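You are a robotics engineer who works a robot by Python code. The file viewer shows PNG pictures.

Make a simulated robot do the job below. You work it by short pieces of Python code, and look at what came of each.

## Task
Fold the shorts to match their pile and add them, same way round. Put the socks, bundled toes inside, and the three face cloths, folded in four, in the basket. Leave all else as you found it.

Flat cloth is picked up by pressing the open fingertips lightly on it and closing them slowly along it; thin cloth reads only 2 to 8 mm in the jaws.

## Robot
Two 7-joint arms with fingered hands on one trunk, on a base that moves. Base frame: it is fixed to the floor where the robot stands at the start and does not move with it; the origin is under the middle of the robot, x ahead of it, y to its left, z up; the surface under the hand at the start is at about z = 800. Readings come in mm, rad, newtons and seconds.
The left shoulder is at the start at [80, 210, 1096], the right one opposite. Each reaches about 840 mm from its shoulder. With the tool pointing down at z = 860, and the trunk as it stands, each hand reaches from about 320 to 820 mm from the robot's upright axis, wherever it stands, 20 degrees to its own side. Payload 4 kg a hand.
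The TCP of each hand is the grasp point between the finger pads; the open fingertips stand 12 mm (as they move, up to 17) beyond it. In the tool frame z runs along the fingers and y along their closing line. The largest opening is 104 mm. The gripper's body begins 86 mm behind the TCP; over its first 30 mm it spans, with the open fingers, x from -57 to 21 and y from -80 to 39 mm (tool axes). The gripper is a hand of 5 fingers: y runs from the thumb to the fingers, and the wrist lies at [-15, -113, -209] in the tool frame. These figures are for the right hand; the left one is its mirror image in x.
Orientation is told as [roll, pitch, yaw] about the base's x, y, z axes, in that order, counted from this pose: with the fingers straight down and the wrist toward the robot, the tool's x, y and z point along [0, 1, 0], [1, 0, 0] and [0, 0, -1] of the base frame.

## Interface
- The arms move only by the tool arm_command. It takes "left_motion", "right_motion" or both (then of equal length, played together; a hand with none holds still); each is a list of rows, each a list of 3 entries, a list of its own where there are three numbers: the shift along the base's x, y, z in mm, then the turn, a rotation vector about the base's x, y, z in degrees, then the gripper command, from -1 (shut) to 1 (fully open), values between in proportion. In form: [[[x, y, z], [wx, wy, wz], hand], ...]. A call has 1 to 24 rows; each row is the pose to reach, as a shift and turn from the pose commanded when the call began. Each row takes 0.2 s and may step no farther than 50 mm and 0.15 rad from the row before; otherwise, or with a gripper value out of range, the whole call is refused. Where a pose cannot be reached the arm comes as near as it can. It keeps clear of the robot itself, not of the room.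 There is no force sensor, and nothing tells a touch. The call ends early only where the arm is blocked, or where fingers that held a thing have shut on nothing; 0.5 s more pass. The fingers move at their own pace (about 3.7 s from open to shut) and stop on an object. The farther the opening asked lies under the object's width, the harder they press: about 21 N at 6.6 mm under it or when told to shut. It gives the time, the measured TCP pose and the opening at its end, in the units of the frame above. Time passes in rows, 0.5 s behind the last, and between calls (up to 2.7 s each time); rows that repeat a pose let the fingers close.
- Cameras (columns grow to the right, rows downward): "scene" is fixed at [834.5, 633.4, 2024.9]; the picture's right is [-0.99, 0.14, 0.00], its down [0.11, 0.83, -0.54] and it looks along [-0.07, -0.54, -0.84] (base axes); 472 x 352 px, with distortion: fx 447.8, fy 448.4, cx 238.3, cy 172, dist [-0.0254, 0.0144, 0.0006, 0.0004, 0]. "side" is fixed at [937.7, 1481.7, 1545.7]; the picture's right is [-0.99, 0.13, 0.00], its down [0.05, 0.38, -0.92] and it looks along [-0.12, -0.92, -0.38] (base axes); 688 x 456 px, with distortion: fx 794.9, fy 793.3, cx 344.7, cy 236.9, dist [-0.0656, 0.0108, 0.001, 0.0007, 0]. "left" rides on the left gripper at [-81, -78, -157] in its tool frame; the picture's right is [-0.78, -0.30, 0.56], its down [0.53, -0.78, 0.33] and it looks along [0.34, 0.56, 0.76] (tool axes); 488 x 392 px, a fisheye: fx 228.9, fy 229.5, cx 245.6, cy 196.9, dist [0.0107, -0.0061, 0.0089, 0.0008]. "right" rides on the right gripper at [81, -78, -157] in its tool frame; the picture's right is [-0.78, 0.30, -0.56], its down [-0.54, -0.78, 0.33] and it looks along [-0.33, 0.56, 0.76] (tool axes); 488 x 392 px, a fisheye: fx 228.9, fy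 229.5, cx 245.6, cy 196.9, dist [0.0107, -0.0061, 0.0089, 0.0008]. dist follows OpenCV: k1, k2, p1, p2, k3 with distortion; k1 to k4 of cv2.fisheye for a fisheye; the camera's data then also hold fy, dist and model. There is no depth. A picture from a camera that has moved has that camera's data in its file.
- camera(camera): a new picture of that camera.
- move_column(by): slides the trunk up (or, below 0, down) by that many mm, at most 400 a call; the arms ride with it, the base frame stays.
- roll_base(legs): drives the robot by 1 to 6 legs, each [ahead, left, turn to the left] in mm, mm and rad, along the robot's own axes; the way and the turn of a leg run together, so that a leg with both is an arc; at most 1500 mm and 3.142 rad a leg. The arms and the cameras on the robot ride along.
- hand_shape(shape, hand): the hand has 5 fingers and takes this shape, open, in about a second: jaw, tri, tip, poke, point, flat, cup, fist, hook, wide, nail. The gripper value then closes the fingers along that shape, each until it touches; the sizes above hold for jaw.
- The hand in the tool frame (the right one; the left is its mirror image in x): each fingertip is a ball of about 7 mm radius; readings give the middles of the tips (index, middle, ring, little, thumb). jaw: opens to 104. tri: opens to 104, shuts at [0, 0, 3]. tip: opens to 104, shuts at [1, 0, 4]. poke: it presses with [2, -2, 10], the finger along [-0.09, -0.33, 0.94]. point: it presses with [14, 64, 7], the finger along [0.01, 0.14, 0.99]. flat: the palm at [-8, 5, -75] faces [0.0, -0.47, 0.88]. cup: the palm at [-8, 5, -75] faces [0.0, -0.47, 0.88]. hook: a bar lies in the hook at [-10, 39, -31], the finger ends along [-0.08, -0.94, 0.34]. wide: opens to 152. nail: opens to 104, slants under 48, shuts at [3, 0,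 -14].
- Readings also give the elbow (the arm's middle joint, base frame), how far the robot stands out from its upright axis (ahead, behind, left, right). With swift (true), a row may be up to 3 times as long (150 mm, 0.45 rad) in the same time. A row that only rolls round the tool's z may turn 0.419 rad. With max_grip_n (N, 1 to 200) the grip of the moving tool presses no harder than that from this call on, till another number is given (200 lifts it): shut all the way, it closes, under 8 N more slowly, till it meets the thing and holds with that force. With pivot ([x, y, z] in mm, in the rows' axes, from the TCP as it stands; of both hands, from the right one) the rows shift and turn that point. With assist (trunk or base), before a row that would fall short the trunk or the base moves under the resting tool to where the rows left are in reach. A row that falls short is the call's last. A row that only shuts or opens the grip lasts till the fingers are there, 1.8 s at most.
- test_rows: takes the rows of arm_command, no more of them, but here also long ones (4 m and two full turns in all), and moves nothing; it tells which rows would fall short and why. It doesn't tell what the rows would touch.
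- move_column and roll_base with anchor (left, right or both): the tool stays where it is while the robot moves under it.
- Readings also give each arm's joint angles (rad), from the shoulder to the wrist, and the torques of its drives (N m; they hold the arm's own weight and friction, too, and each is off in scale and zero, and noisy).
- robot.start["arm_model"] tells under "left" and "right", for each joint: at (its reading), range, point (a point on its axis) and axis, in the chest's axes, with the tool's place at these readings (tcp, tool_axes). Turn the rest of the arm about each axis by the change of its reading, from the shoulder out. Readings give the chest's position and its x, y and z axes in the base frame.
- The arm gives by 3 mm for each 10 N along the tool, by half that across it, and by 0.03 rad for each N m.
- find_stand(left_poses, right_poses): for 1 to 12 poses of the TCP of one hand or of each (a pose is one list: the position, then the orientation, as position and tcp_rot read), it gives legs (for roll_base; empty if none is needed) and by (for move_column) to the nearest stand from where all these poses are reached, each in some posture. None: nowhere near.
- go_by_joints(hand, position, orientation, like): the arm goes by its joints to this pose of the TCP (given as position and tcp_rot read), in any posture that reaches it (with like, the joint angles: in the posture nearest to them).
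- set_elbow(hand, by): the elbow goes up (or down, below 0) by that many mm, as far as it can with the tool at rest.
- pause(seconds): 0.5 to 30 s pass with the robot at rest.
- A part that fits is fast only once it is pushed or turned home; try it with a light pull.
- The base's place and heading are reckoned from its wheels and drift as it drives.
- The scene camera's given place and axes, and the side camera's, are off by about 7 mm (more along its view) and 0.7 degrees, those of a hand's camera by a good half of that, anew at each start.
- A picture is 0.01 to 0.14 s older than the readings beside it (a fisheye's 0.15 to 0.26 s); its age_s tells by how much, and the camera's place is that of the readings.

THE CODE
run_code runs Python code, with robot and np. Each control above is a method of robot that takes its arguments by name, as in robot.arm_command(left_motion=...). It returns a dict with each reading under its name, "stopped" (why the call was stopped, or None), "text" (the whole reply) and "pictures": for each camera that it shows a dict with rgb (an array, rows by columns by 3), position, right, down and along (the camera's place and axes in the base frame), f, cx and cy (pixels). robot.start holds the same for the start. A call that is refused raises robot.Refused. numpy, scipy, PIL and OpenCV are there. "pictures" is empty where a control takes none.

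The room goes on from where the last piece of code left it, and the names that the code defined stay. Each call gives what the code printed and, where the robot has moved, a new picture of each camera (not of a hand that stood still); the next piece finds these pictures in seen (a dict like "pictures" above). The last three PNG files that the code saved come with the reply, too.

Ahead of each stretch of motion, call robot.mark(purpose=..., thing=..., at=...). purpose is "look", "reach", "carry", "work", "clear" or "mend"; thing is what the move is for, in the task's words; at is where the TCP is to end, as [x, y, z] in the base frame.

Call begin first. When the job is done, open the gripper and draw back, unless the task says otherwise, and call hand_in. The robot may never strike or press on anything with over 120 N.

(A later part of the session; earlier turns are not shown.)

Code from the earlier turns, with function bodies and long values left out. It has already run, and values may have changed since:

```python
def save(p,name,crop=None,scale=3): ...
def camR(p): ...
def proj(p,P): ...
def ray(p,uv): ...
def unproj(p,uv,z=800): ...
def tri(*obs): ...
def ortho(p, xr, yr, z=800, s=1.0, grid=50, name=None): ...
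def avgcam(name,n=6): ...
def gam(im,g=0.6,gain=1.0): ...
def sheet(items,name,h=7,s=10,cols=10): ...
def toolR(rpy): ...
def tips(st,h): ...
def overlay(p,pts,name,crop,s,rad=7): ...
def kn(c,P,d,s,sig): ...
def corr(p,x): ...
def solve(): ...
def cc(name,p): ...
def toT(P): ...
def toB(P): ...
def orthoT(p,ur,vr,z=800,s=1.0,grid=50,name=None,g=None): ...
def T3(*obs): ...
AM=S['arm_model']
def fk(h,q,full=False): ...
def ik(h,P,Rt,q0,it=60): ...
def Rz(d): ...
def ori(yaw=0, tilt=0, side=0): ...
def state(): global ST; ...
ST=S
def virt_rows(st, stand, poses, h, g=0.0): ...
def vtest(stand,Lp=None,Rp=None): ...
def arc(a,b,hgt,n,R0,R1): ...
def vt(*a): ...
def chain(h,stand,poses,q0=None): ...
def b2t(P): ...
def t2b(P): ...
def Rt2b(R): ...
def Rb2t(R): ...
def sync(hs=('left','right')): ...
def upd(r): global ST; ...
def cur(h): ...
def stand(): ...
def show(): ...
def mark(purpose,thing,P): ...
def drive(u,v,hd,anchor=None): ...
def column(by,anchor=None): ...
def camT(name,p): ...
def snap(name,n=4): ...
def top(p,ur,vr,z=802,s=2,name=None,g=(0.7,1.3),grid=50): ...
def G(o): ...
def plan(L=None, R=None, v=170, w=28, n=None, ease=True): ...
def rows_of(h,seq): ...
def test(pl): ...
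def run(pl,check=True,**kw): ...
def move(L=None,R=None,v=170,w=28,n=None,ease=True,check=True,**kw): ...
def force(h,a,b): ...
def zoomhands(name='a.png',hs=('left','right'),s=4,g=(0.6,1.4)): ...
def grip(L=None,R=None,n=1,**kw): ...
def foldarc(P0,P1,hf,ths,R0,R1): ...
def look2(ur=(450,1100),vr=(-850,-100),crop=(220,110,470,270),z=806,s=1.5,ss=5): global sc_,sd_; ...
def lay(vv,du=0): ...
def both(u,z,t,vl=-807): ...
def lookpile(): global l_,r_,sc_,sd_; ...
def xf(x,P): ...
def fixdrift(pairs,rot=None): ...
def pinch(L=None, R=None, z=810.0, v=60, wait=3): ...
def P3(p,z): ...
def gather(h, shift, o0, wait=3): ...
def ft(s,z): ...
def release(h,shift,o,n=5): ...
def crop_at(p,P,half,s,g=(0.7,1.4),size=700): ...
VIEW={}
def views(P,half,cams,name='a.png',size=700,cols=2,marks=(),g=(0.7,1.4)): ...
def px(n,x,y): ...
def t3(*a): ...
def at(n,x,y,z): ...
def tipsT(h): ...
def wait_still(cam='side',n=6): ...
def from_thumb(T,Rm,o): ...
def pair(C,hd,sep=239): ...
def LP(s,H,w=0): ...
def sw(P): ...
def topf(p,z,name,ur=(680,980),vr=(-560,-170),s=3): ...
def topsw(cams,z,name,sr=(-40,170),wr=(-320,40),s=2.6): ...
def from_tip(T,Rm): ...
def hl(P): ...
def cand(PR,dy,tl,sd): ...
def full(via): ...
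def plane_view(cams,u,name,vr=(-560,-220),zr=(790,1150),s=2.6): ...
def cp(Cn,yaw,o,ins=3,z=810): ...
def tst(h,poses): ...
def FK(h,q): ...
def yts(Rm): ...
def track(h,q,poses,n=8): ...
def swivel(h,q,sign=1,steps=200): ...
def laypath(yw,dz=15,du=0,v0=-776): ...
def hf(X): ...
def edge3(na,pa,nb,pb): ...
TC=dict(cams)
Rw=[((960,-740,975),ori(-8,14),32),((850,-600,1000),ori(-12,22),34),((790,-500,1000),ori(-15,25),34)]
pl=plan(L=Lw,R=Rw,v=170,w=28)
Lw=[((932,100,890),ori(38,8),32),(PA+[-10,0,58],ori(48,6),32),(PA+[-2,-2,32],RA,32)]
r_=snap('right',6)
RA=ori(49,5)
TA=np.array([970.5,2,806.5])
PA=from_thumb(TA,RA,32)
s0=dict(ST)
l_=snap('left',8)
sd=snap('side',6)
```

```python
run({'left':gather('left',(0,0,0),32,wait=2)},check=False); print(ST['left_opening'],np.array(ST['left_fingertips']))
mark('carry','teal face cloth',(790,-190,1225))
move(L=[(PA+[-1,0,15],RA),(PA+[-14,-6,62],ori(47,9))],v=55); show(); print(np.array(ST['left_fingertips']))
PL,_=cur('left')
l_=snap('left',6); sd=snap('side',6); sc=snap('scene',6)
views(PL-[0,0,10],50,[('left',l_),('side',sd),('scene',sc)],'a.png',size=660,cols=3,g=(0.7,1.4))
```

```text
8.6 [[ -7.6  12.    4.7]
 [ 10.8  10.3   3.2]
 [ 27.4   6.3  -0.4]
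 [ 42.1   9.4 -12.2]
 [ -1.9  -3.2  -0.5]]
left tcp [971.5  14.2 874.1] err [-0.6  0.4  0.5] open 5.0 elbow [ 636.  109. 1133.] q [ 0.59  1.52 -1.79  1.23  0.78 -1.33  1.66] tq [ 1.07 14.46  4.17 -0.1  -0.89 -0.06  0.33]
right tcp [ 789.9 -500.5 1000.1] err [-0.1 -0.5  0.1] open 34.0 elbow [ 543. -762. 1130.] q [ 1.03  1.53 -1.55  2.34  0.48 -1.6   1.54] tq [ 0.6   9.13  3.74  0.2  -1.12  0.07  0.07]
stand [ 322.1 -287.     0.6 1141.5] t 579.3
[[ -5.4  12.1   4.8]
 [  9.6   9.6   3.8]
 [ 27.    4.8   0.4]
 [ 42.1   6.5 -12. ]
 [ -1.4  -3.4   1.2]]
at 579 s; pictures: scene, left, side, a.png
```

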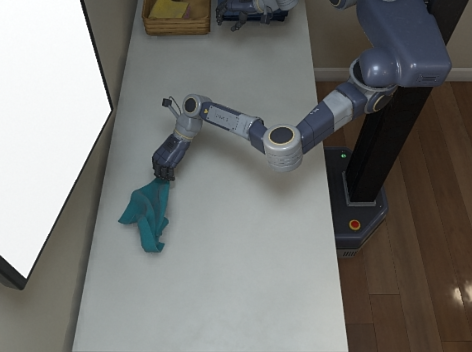

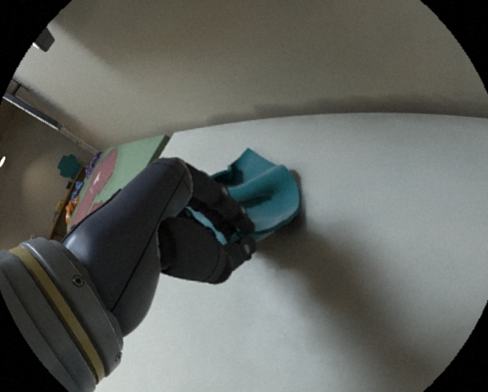

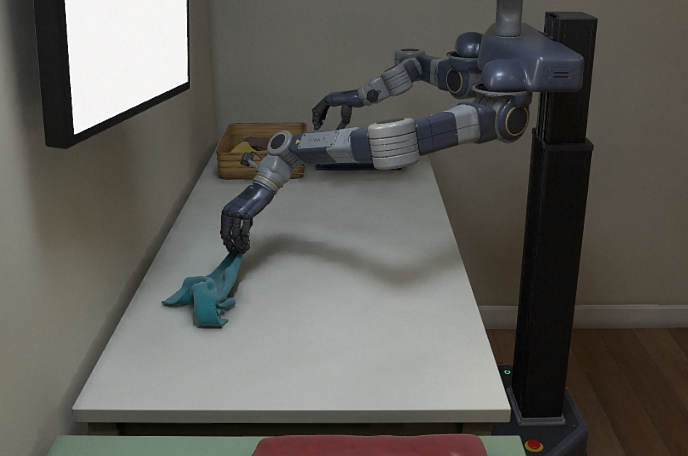

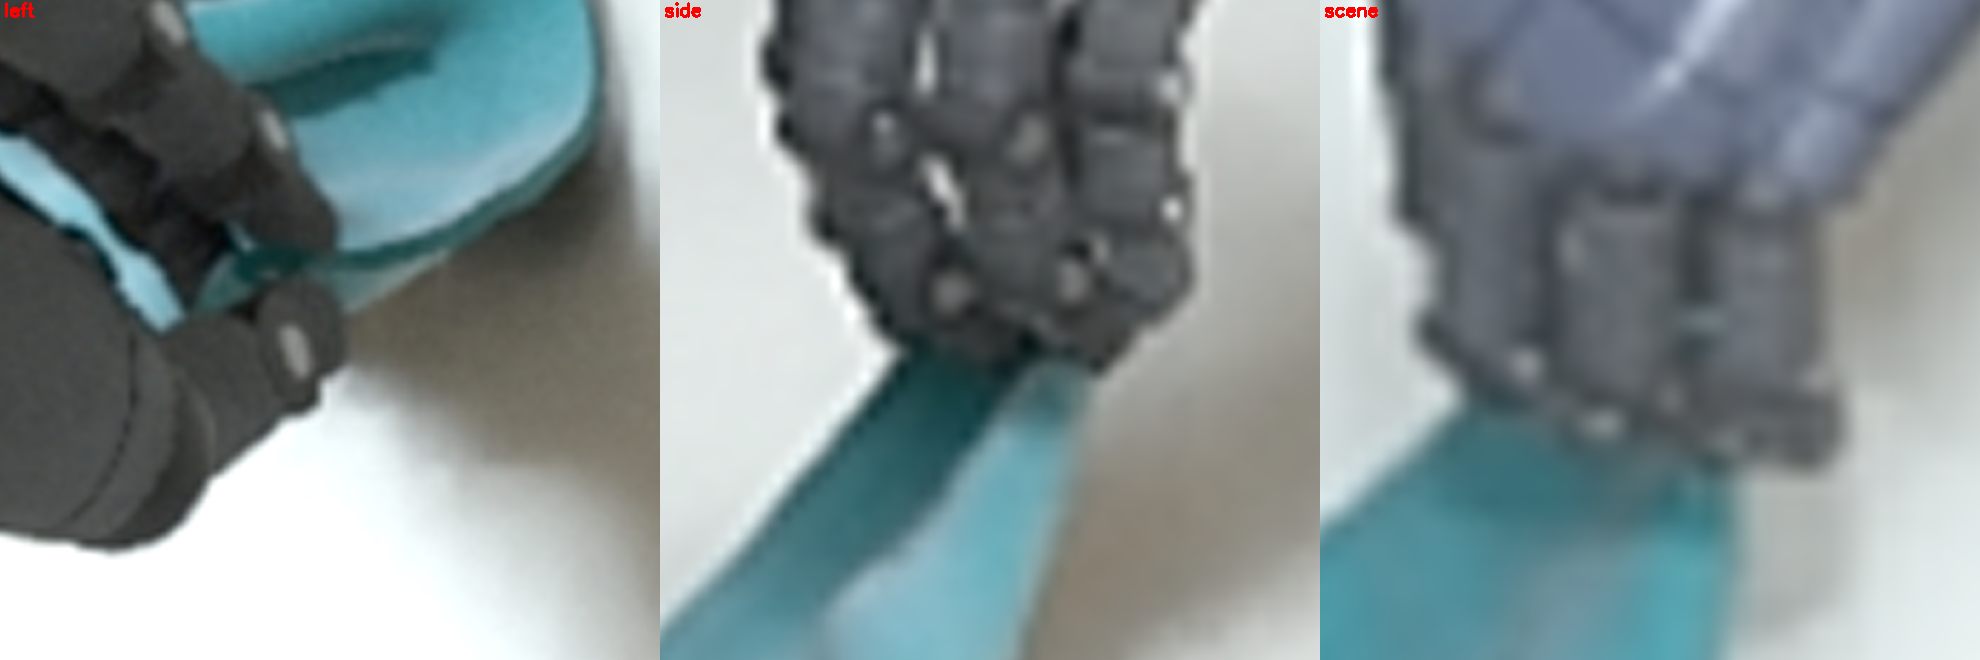

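```python
Lw=[((915,-65,965),ori(34,16)),((840,-165,1090),ori(14,27)),((805,-200,1170),ori(3,33)),((800,-205,1215),ori(0,36))]
pl=plan(L=Lw,v=130,w=24); print(len(pl['left']),test(pl))
mark('carry','teal face cloth',Lw[-1][0]); run(pl); show()
cams=[(n,snap(n,6)) for n in ('left','right','side','scene')]
views((800,-215,1020),215,cams,'a.png',size=800,g=(0.7,1.4))
```

```text
19 every row is in reach
left tcp [ 800.2 -205.7 1215.3] err [ 0.2 -0.7  0.3] open 4.6 elbow [ 640.   87. 1219.] q [ 0.52  1.87 -0.94  2.04  0.82 -1.81  1.24] tq [ 1.12  9.68  3.6  -2.21 -1.4   0.44  0.32]
right tcp [ 789.8 -500.7 1000.1] err [-0.2 -0.7  0.1] open 34.0 elbow [ 544. -762. 1130.] q [ 1.03  1.54 -1.55  2.34  0.48 -1.6   1.54] tq [ 0.47  8.33  3.65  0.7  -1.2   0.18  0.13]
stand [ 322.1 -287.     0.6 1141.3] t 583.5
at 589 s; pictures: scene, left, side, a.png
```

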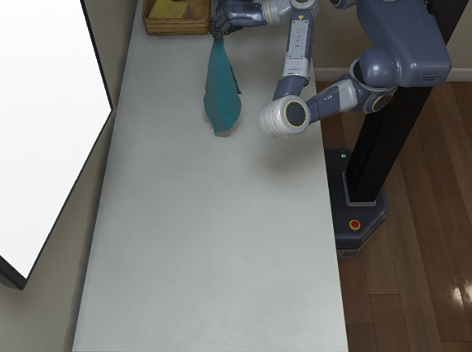

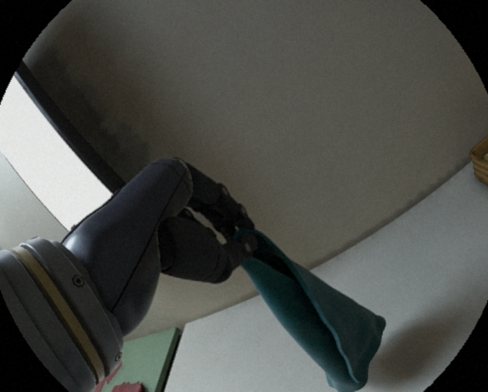

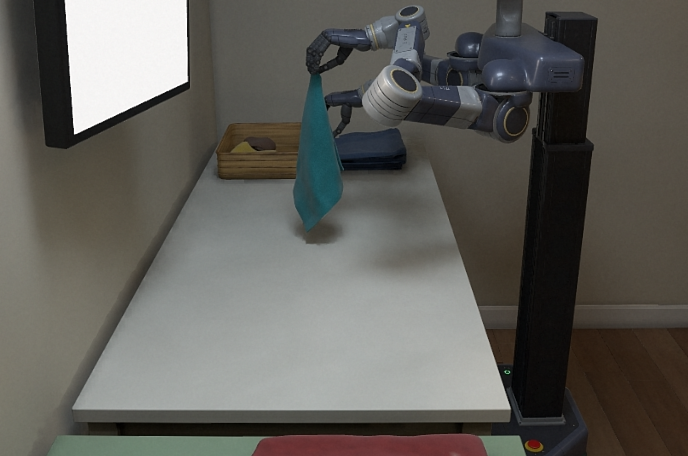

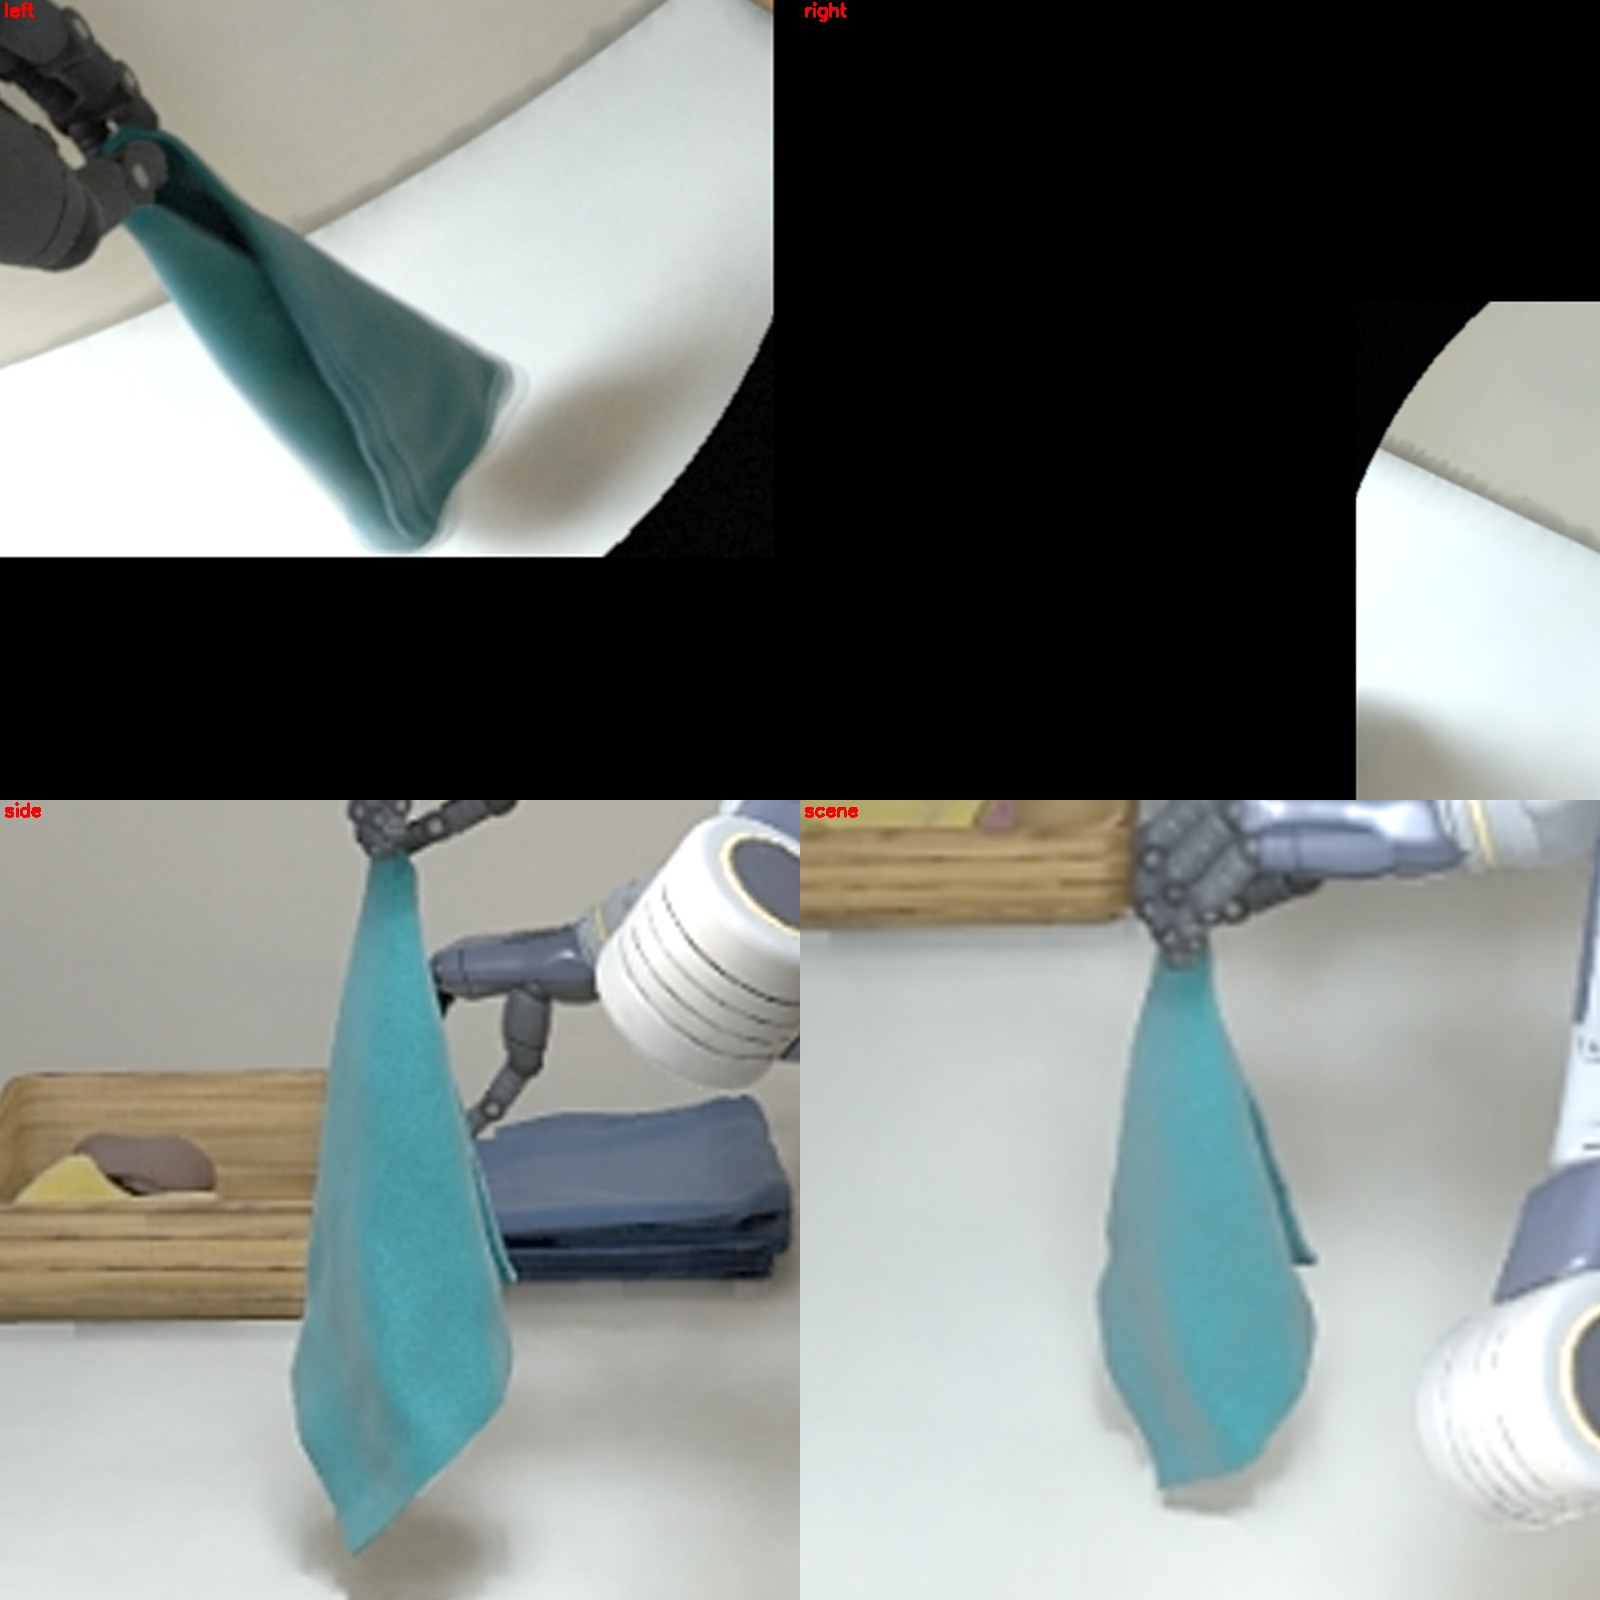

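```python
cams=[(n,snap(n,6)) for n in ('left','side','scene')]
views((775,-220,975),110,cams,'a.png',size=660,cols=3,g=(0.6,1.3))
show()
```

```text
left tcp [ 800.2 -205.7 1215.3] err [ 0.2 -0.7  0.3] open 4.6 elbow [ 640.   87. 1219.] q [ 0.52  1.87 -0.94  2.04  0.82 -1.81  1.24] tq [ 1.12  9.68  3.6  -2.21 -1.4   0.44  0.32]
right tcp [ 789.8 -500.7 1000.1] err [-0.2 -0.7  0.1] open 34.0 elbow [ 544. -762. 1130.] q [ 1.03  1.54 -1.55  2.34  0.48 -1.6   1.54] tq [ 0.47  8.33  3.65  0.7  -1.2   0.18  0.13]
stand [ 322.1 -287.     0.6 1141.3] t 583.5
at 589 s; pictures: a.png
```

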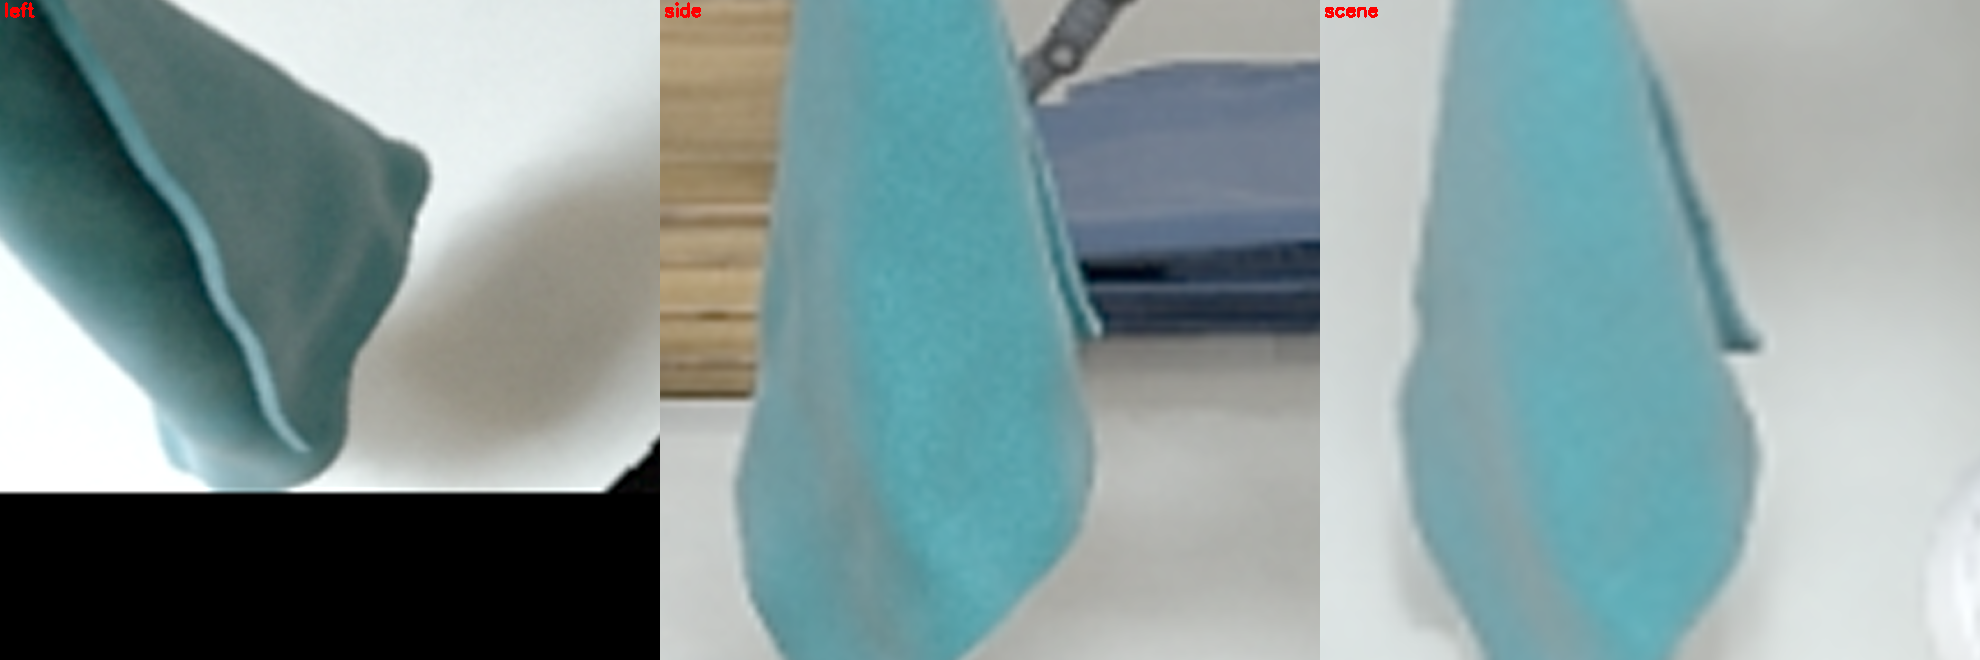

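```python
Q=t3(('left',308,450),('side',1100,335),('scene',1760,350)); print(Q)
def edge3z(na,pa,nb,pb,zr=(850,1200)):
    pb=np.array(pb,float); t=np.r_[0,np.cumsum(np.linalg.norm(np.diff(pb,axis=0),axis=1))]; tt=np.linspace(0,t[-1],300)
    cb=np.c_[np.interp(tt,t,pb[:,0]),np.interp(tt,t,pb[:,1])]
    cam,M,off=VIEW[nb]; out=[]
    for a in pa:
        zs=np.arange(*zr,0.5); X=np.array([unproj(*px(na,*a),z) for z in zs]); uv=proj(cam,X); c=(np.c_[uv,np.ones(len(uv))]@M.T)[:,:2]+off
        d=np.linalg.norm(c[:,None]-cb[None],axis=2).min(1); i=d.argmin(); out.append((X[i].round().tolist(),round(float(d[i]),1)))
    return out
print(edge3z('left',[(275,412),(245,335),(205,255),(150,160)],'side',[(1100,335),(1085,290),(1062,220),(1040,150),(1020,70),(1002,0)]))
for p in [(345,430),(352,365),(405,275),(430,180)]: print(p,[at('left',*p,z).round().tolist() for z in (945,930,915,900)])
```

```text
(array([ 738.9, -207.3,  978.1]), [0.6, 1.0, 0.9])
[([746.0, -206.0, 1002.0], 0.6), ([758.0, -213.0, 1038.0], 0.6), ([766.0, -217.0, 1072.0], 0.7), ([782.0, -217.0, 1096.0], 44.5)]
(345, 430) [[751.0, -211.0, 945.0], [756.0, -208.0, 930.0], [760.0, -204.0, 915.0], [764.0, -201.0, 900.0]]
(352, 365) [[772.0, -218.0, 945.0], [777.0, -215.0, 930.0], [782.0, -212.0, 915.0], [788.0, -208.0, 900.0]]
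(405, 275) [[795.0, -242.0, 945.0], [801.0, -240.0, 930.0], [807.0, -238.0, 915.0], [814.0, -236.0, 900.0]]
(430, 180) [[824.0, -260.0, 945.0], [831.0, -259.0, 930.0], [839.0, -257.0, 915.0], [846.0, -256.0, 900.0]]
at 589 s; pictures: none, as the robot has not moved
```

```python
st=stand(); rgL=np.array(AM['left']['range']); rgR=np.array(AM['right']['range'])
def marg(q,rg): return np.minimum(q-rg[:,0],rg[:,1]-q).min()
for (u,v) in ((850,-205),(880,-120),(850,-50),(900,-250),(900,-330)):
    for ps,tl in ((50,20),(70,15),(90,10)):
        P=np.array([u,v,1205.]); Qp=P+Rz(ps)@np.array([-61,-2,-237.])
        a=tst('left',[(P,ori(ps,tl))]); b=tst('right',[(Qp+[-60,-20,30],ori((ps-145)*0.6,0,45)),(Qp,ori(ps-145,0,62))])
        print((u,v),ps,'L:',a[:95].replace('left hand would fall short','X'),'  R:',b[:100].replace('right hand would fall short','X'))
```

```text
(850, -205) 50 L: X: row 1 (row 1: the arm would meet the robot's body; short by 36.0 mm   R: every row is in reach
(850, -205) 70 L: X: row 1 (row 1: the arm would meet the robot's body; short by 41.0 mm   R: every row is in reach
(850, -205) 90 L: X: row 1 (row 1: the arm would meet the robot's body; short by 43.0 mm   R: every row is in reach
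(880, -120) 50 L: X: row 1 (row 1: the arm would meet the robot's body; short by 70.0 mm   R: every row is in reach
(880, -120) 70 L: X: row 1 (row 1: the arm would meet the robot's body; short by 88.0 mm   R: every row is in reach
(880, -120) 90 L: X: row 1 (row 1: the arm would meet the robot's body; short by 96.0 mm   R: every row is in reach
(850, -50) 50 L: X: row 1 (row 1: the arm would meet the robot's body; short by 103.0 m   R: every row is in reach
(850, -50) 70 L: X: row 1 (row 1: the arm would meet the robot's body; short by 126.0 m   R: every row is in reach
(850, -50) 90 L: X: row 1 (row 1: the arm would meet the robot's body; short by 136.0 m   R: every row is in reach
(900, -250) 50 L: X: row 1 (row 1: the arm would meet the robot's body; short by 69.0 mm   R: every row is in reach
(900, -250) 70 L: X: row 1 (row 1: the arm would meet the robot's body; short by 84.0 mm   R: every row is in reach
(900, -250) 90 L: X: row 1 (row 1: the arm would meet the robot's body; short by 91.0 mm   R: every row is in reach
(900, -330) 50 L: X: row 1 (row 1: the arm would meet the robot's body; short by 106.0 m   R: every row is in reach
(900, -330) 70 L: X: row 1 (row 1: the arm would meet the robot's body; short by 126.0 m   R: every row is in reach
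(900, -330) 90 L: X: row 1 (row 1: the arm would meet the robot's body; short by 134.0 m   R: every row is in reach
at 589 s; pictures: scene, side
```

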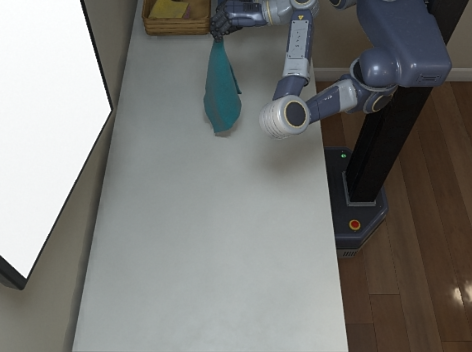

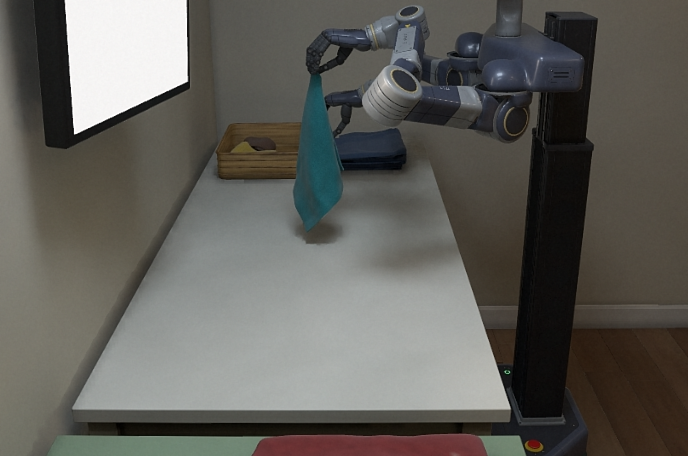

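```python
def short(t): return 'ok' if 'every row' in t else t.split('(',1)[1][:70]
for (u,v,z) in ((860,-205,1200),(920,-205,1190),(920,-80,1190),(950,-150,1160),(900,0,1170)):
    for ps,tl in ((20,36),(35,36),(50,36),(50,50)):
        P=np.array([u,v,z],float); Qp=P+Rz(ps)@np.array([-61,-2,-237.])
        a=tst('left',[((P+cur('left')[0])/2,ori(ps/2,(tl+36)/2)),(P,ori(ps,tl))]); b=tst('right',[(Qp+[-60,-60,30],ori((ps-145)*0.6,0,45)),(Qp,ori(ps-145,0,62))])
        print((u,v,z),ps,tl,'L:',short(a),'  R:',short(b))
```

```text
(860, -205, 1200) 20 36 L: ok   R: row 2: joint 6, 7 at its end (1 is at the shoulder); short by 3.0 mm a
(860, -205, 1200) 35 36 L: row 2: the arm would meet the robot's body; short by 29.0 mm and 0.297   R: ok
(860, -205, 1200) 50 36 L: row 1: the arm would meet the robot's body; short by 12.0 mm and 0.157   R: ok
(860, -205, 1200) 50 50 L: row 1: the arm would meet the robot's body; short by 12.0 mm and 0.157   R: ok
(920, -205, 1190) 20 36 L: ok   R: row 2: joint 6, 7 at its end (1 is at the shoulder); short by 9.0 mm a
(920, -205, 1190) 35 36 L: ok   R: ok
(920, -205, 1190) 50 36 L: row 2: the arm would meet the robot's body; short by 62.0 mm and 0.454   R: ok
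(920, -205, 1190) 50 50 L: row 1: the arm would meet the robot's body; short by 3.0 mm and 0.017    R: ok
(920, -80, 1190) 20 36 L: ok   R: row 2: joint 4, 7 at its end (1 is at the shoulder); short by 41.0 mm 
(920, -80, 1190) 35 36 L: ok   R: row 2: joint 7 at its end (1 is at the shoulder); short by 20.0 mm and
(920, -80, 1190) 50 36 L: row 2: the arm would meet the robot's body; short by 23.0 mm and 0.122   R: ok
(920, -80, 1190) 50 50 L: row 2: the arm would meet the robot's body; short by 41.0 mm and 0.209   R: ok
(950, -150, 1160) 20 36 L: ok   R: row 2: joint 7 at its end (1 is at the shoulder); short by 29.0 mm and
(950, -150, 1160) 35 36 L: ok   R: row 2: joint 7 at its end (1 is at the shoulder); short by 10.0 mm and
(950, -150, 1160) 50 36 L: ok   R: ok
(950, -150, 1160) 50 50 L: ok   R: ok
(900, 0, 1170) 20 36 L: ok   R: row 2: joint 4 at its end (1 is at the shoulder); short by 63.0 mm and
(900, 0, 1170) 35 36 L: ok   R: row 2: joint 4, 7 at its end (1 is at the shoulder); short by 44.0 mm 
(900, 0, 1170) 50 36 L: ok   R: row 2: joint 4, 7 at its end (1 is at the shoulder); short by 22.0 mm 
(900, 0, 1170) 50 50 L: ok   R: row 2: joint 4, 7 at its end (1 is at the shoulder); short by 22.0 mm
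at 589 s; pictures: scene, side
```

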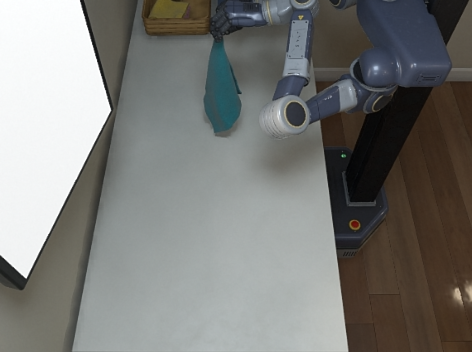

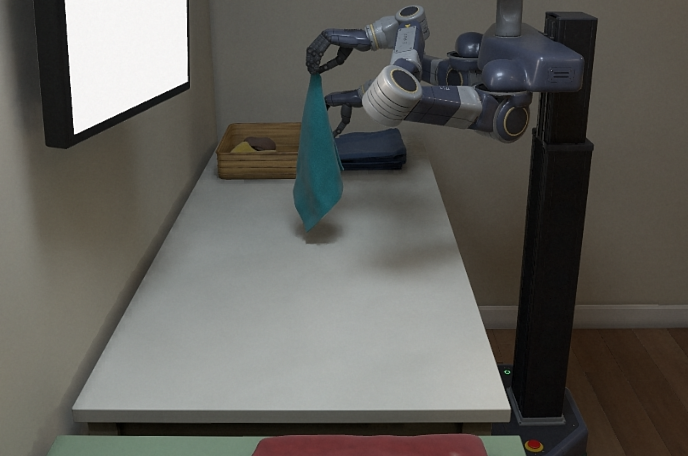

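```python
import inspect
show()
```

```text
left tcp [ 800.2 -205.7 1215.3] err [ 0.2 -0.7  0.3] open 4.6 elbow [ 640.   87. 1219.] q [ 0.52  1.87 -0.94  2.04  0.82 -1.81  1.24] tq [ 1.12  9.68  3.6  -2.21 -1.4   0.44  0.32]
right tcp [ 789.8 -500.7 1000.1] err [-0.2 -0.7  0.1] open 34.0 elbow [ 544. -762. 1130.] q [ 1.03  1.54 -1.55  2.34  0.48 -1.6   1.54] tq [ 0.47  8.33  3.65  0.7  -1.2   0.18  0.13]
stand [ 322.1 -287.     0.6 1141.3] t 583.5
at 589 s; pictures: none, as the robot has not moved
```

```python
cs=snap('scene',6); cd=snap('side',6); cr=snap('right',4); cl=snap('left',4)
Q=np.array([739,-207,978.])
views([780,-207,1020],220,[('scene',cs),('side',cd),('right',cr),('left',cl)],'a.png',size=650,cols=2,marks=[Q])
```

```text
at 589 s; pictures: a.png
```

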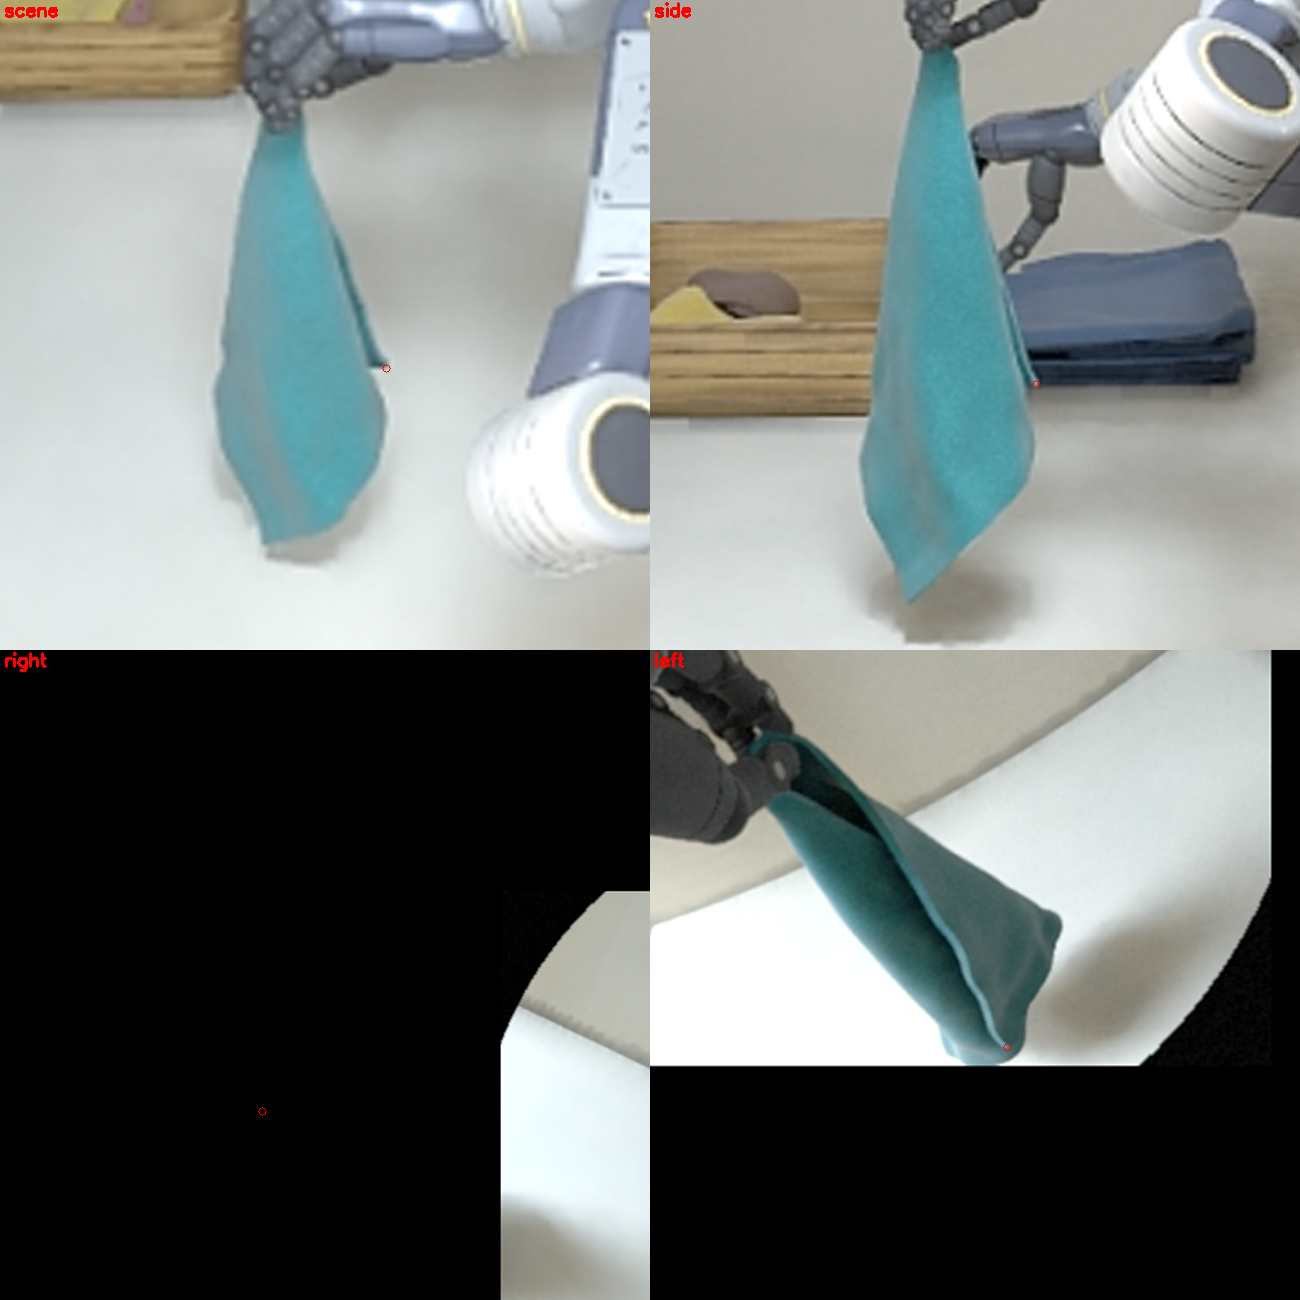

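```python
print('tip',t3(('scene',263,543),('side',908,602)))
yl=42
PL=np.array([930,-200,1186.])
Qn=PL+Rz(yl)@np.array([-61,-2,-237.])
Rr=ori(yl-145,0,62)
print(Qn, Rr[:,2].round(2), Rr[:,1].round(2))
pre=Qn-Rr[:,2]*85
print(pre)
pl=plan(L=[((865,-203,1203),ori(21,36),None),(PL,ori(yl,36),None)],R=[((770,-390,1000),ori(-55,12,35),34),(pre,Rr,32)],v=130,w=24)
print(len(pl['left']),test(pl))
for i in range(0,len(pl['left']),3):
    a=pl['left'][i]; b=pl['right'][i]
    print(i,a[0].round(),(a[0]+a[1]@np.array([15,-113,-209])).round(),'|',b[0].round(),(b[0]+b[1]@np.array([-15,-113,-209])).round(),'cam',(b[0]+b[1]@np.array([81,-78,-157])).round())
```

```text
tip (array([ 828. , -167.2,  834.5]), [1.0, 1.0])
[ 886.01 -242.3   949.  ] [ 0.86 -0.2  -0.47] [-0.22 -0.97  0.  ]
[ 812.88 -225.42  988.91]
22 every row is in reach
0 [ 804. -205. 1214.] [ 589. -194. 1317.] | [ 787. -494. 1000.] [ 599. -459. 1141.] cam [ 678. -381. 1112.]
3 [ 825. -204. 1211.] [ 611. -219. 1313.] | [ 777. -462. 1000.] [ 587. -425. 1139.] cam [ 679. -356. 1128.]
6 [ 846. -204. 1207.] [ 635. -243. 1310.] | [ 772. -427. 1000.] [ 581. -387. 1137.] cam [ 682. -333. 1143.]
9 [ 865. -203. 1203.] [ 660. -266. 1306.] | [ 770. -390. 1000.] [ 579. -347. 1135.] cam [ 686. -311. 1155.]
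12 [ 884. -202. 1199.] [ 685. -285. 1301.] | [ 773. -349.  999.] [ 580. -277. 1117.] cam [ 688. -265. 1151.]
15 [ 901. -201. 1194.] [ 712. -303. 1297.] | [ 783. -306.  996.] [ 595. -203. 1099.] cam [ 699. -217. 1145.]
18 [ 918. -201. 1190.] [ 740. -320. 1292.] | [ 799. -261.  992.] [ 623. -128. 1083.] cam [ 716. -166. 1139.]
21 [ 930. -200. 1186.] [ 761. -332. 1289.] | [ 813. -225.  989.] [ 652.  -72. 1074.] cam [ 732. -127. 1134.]
at 589 s; pictures: scene, side
```

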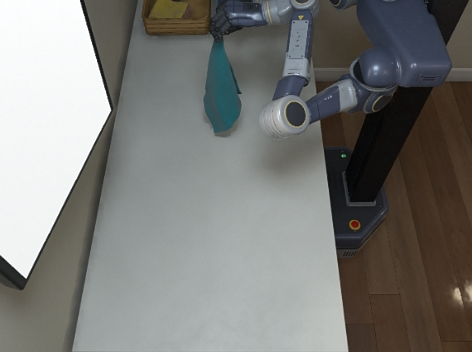

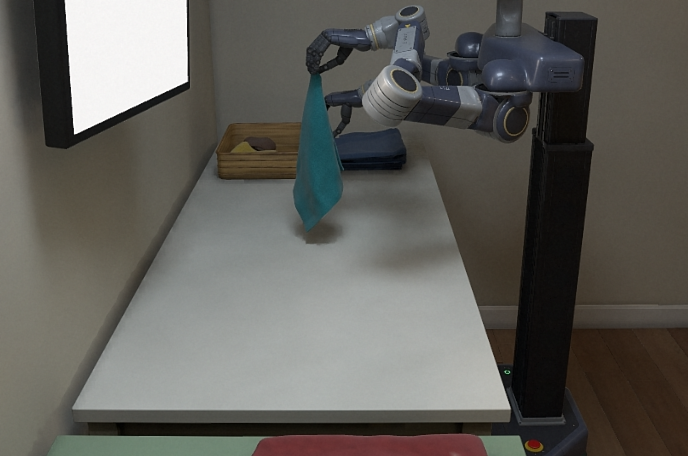

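```python
mark('reach','teal face cloth, second corner',Qn)
r=run(pl); show()
cs=snap('scene',6); cd=snap('side',6); cr=snap('right',4); cl=snap('left',4)
views(Qn+[10,10,30],150,[('scene',cs),('side',cd),('right',cr),('left',cl)],'a.png',size=650,cols=2,marks=[Qn])
```

```text
left tcp [ 929.5 -200.2 1186.7] err [-0.5 -0.2  0.7] open 4.6 elbow [ 681.  -47. 1241.] q [ 0.02  1.91 -1.49  1.24  0.54 -2.02  1.5 ] tq [ 1.16 13.14  3.44 -1.56 -1.28  0.06  0.3 ]
right tcp [ 813.3 -225.3  988.7] err [ 0.4  0.1 -0.2] open 33.0 elbow [ 463. -272.  950.] q [-1.26  0.94  0.45  1.08 -1.66 -1.89  2.56] tq [ 0.54 13.01 -2.8   4.12 -1.13  0.46  0.05]
stand [ 322.1 -287.     0.6 1142.2] t 597.5
at 598 s; pictures: scene, right, left, side, a.png
```

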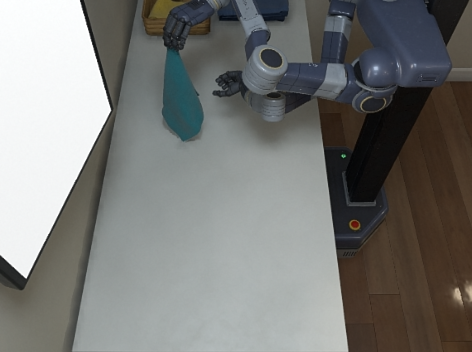

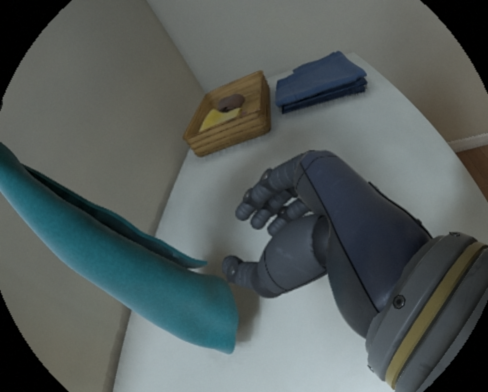

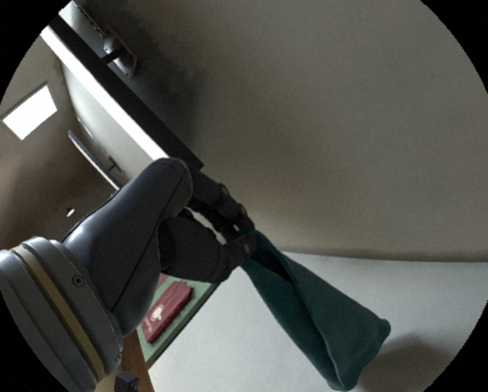

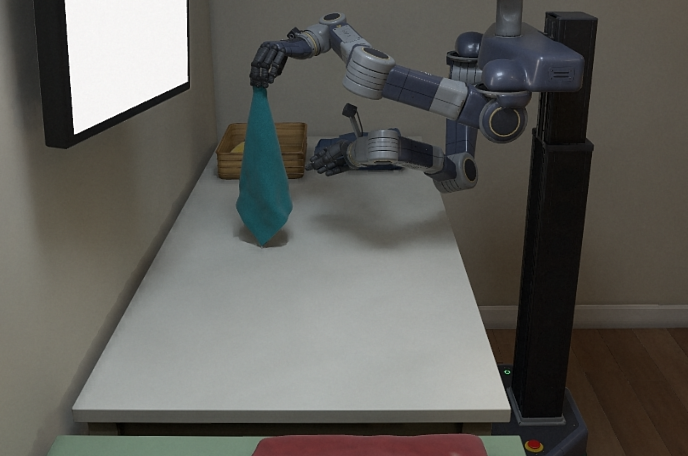

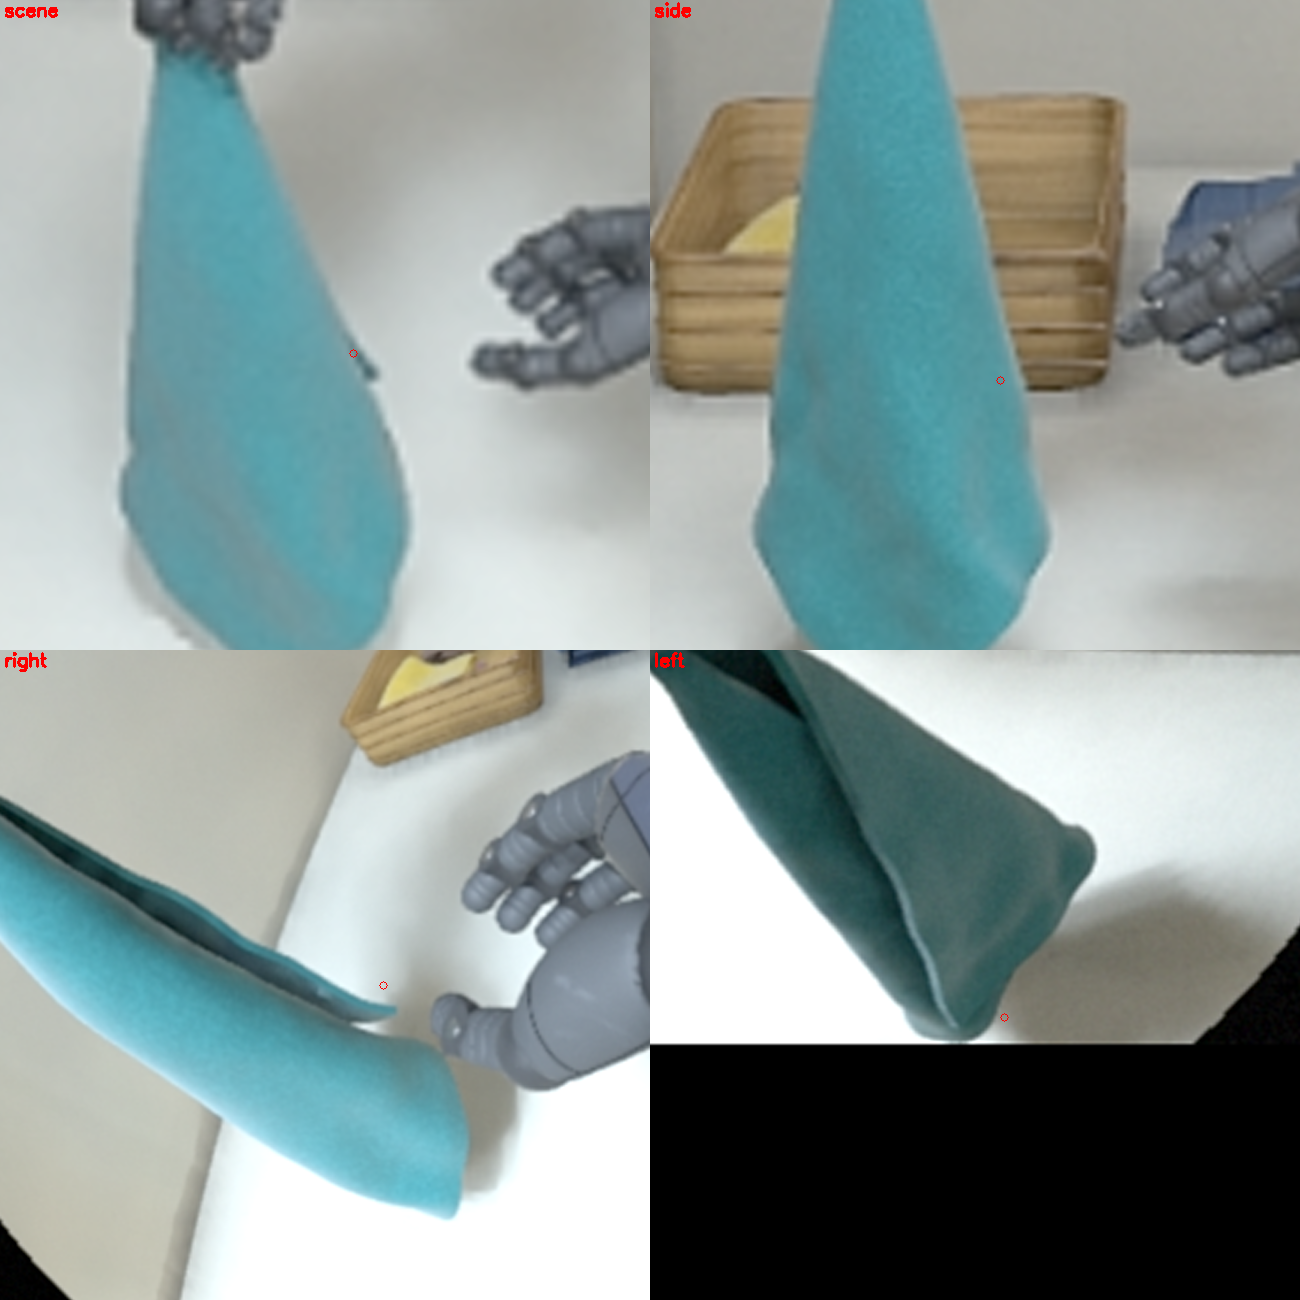

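```python
Q=t3(('scene',377,378),('right',395,1010),('left',957,1027)); print(Q)
Q=Q[0]
cs=snap('scene',8); cr=snap('right',8); cl=snap('left',8)
views(Q+[10,0,15],70,[('scene',cs),('side',cd),('right',cr),('left',cl)],'a.png',size=650,cols=2,marks=[Q])
print([p.round() for p in tipsT('right')])
```

```text
(array([ 873.9, -225.8,  951.6]), [0.6, 0.6, 0.3])
[array([ 814., -250.,  992.]), array([ 806., -248.,  977.]), array([ 795., -246.,  964.]), array([ 777., -244.,  958.]), array([ 822., -202.,  988.])]
at 598 s; pictures: a.png
```

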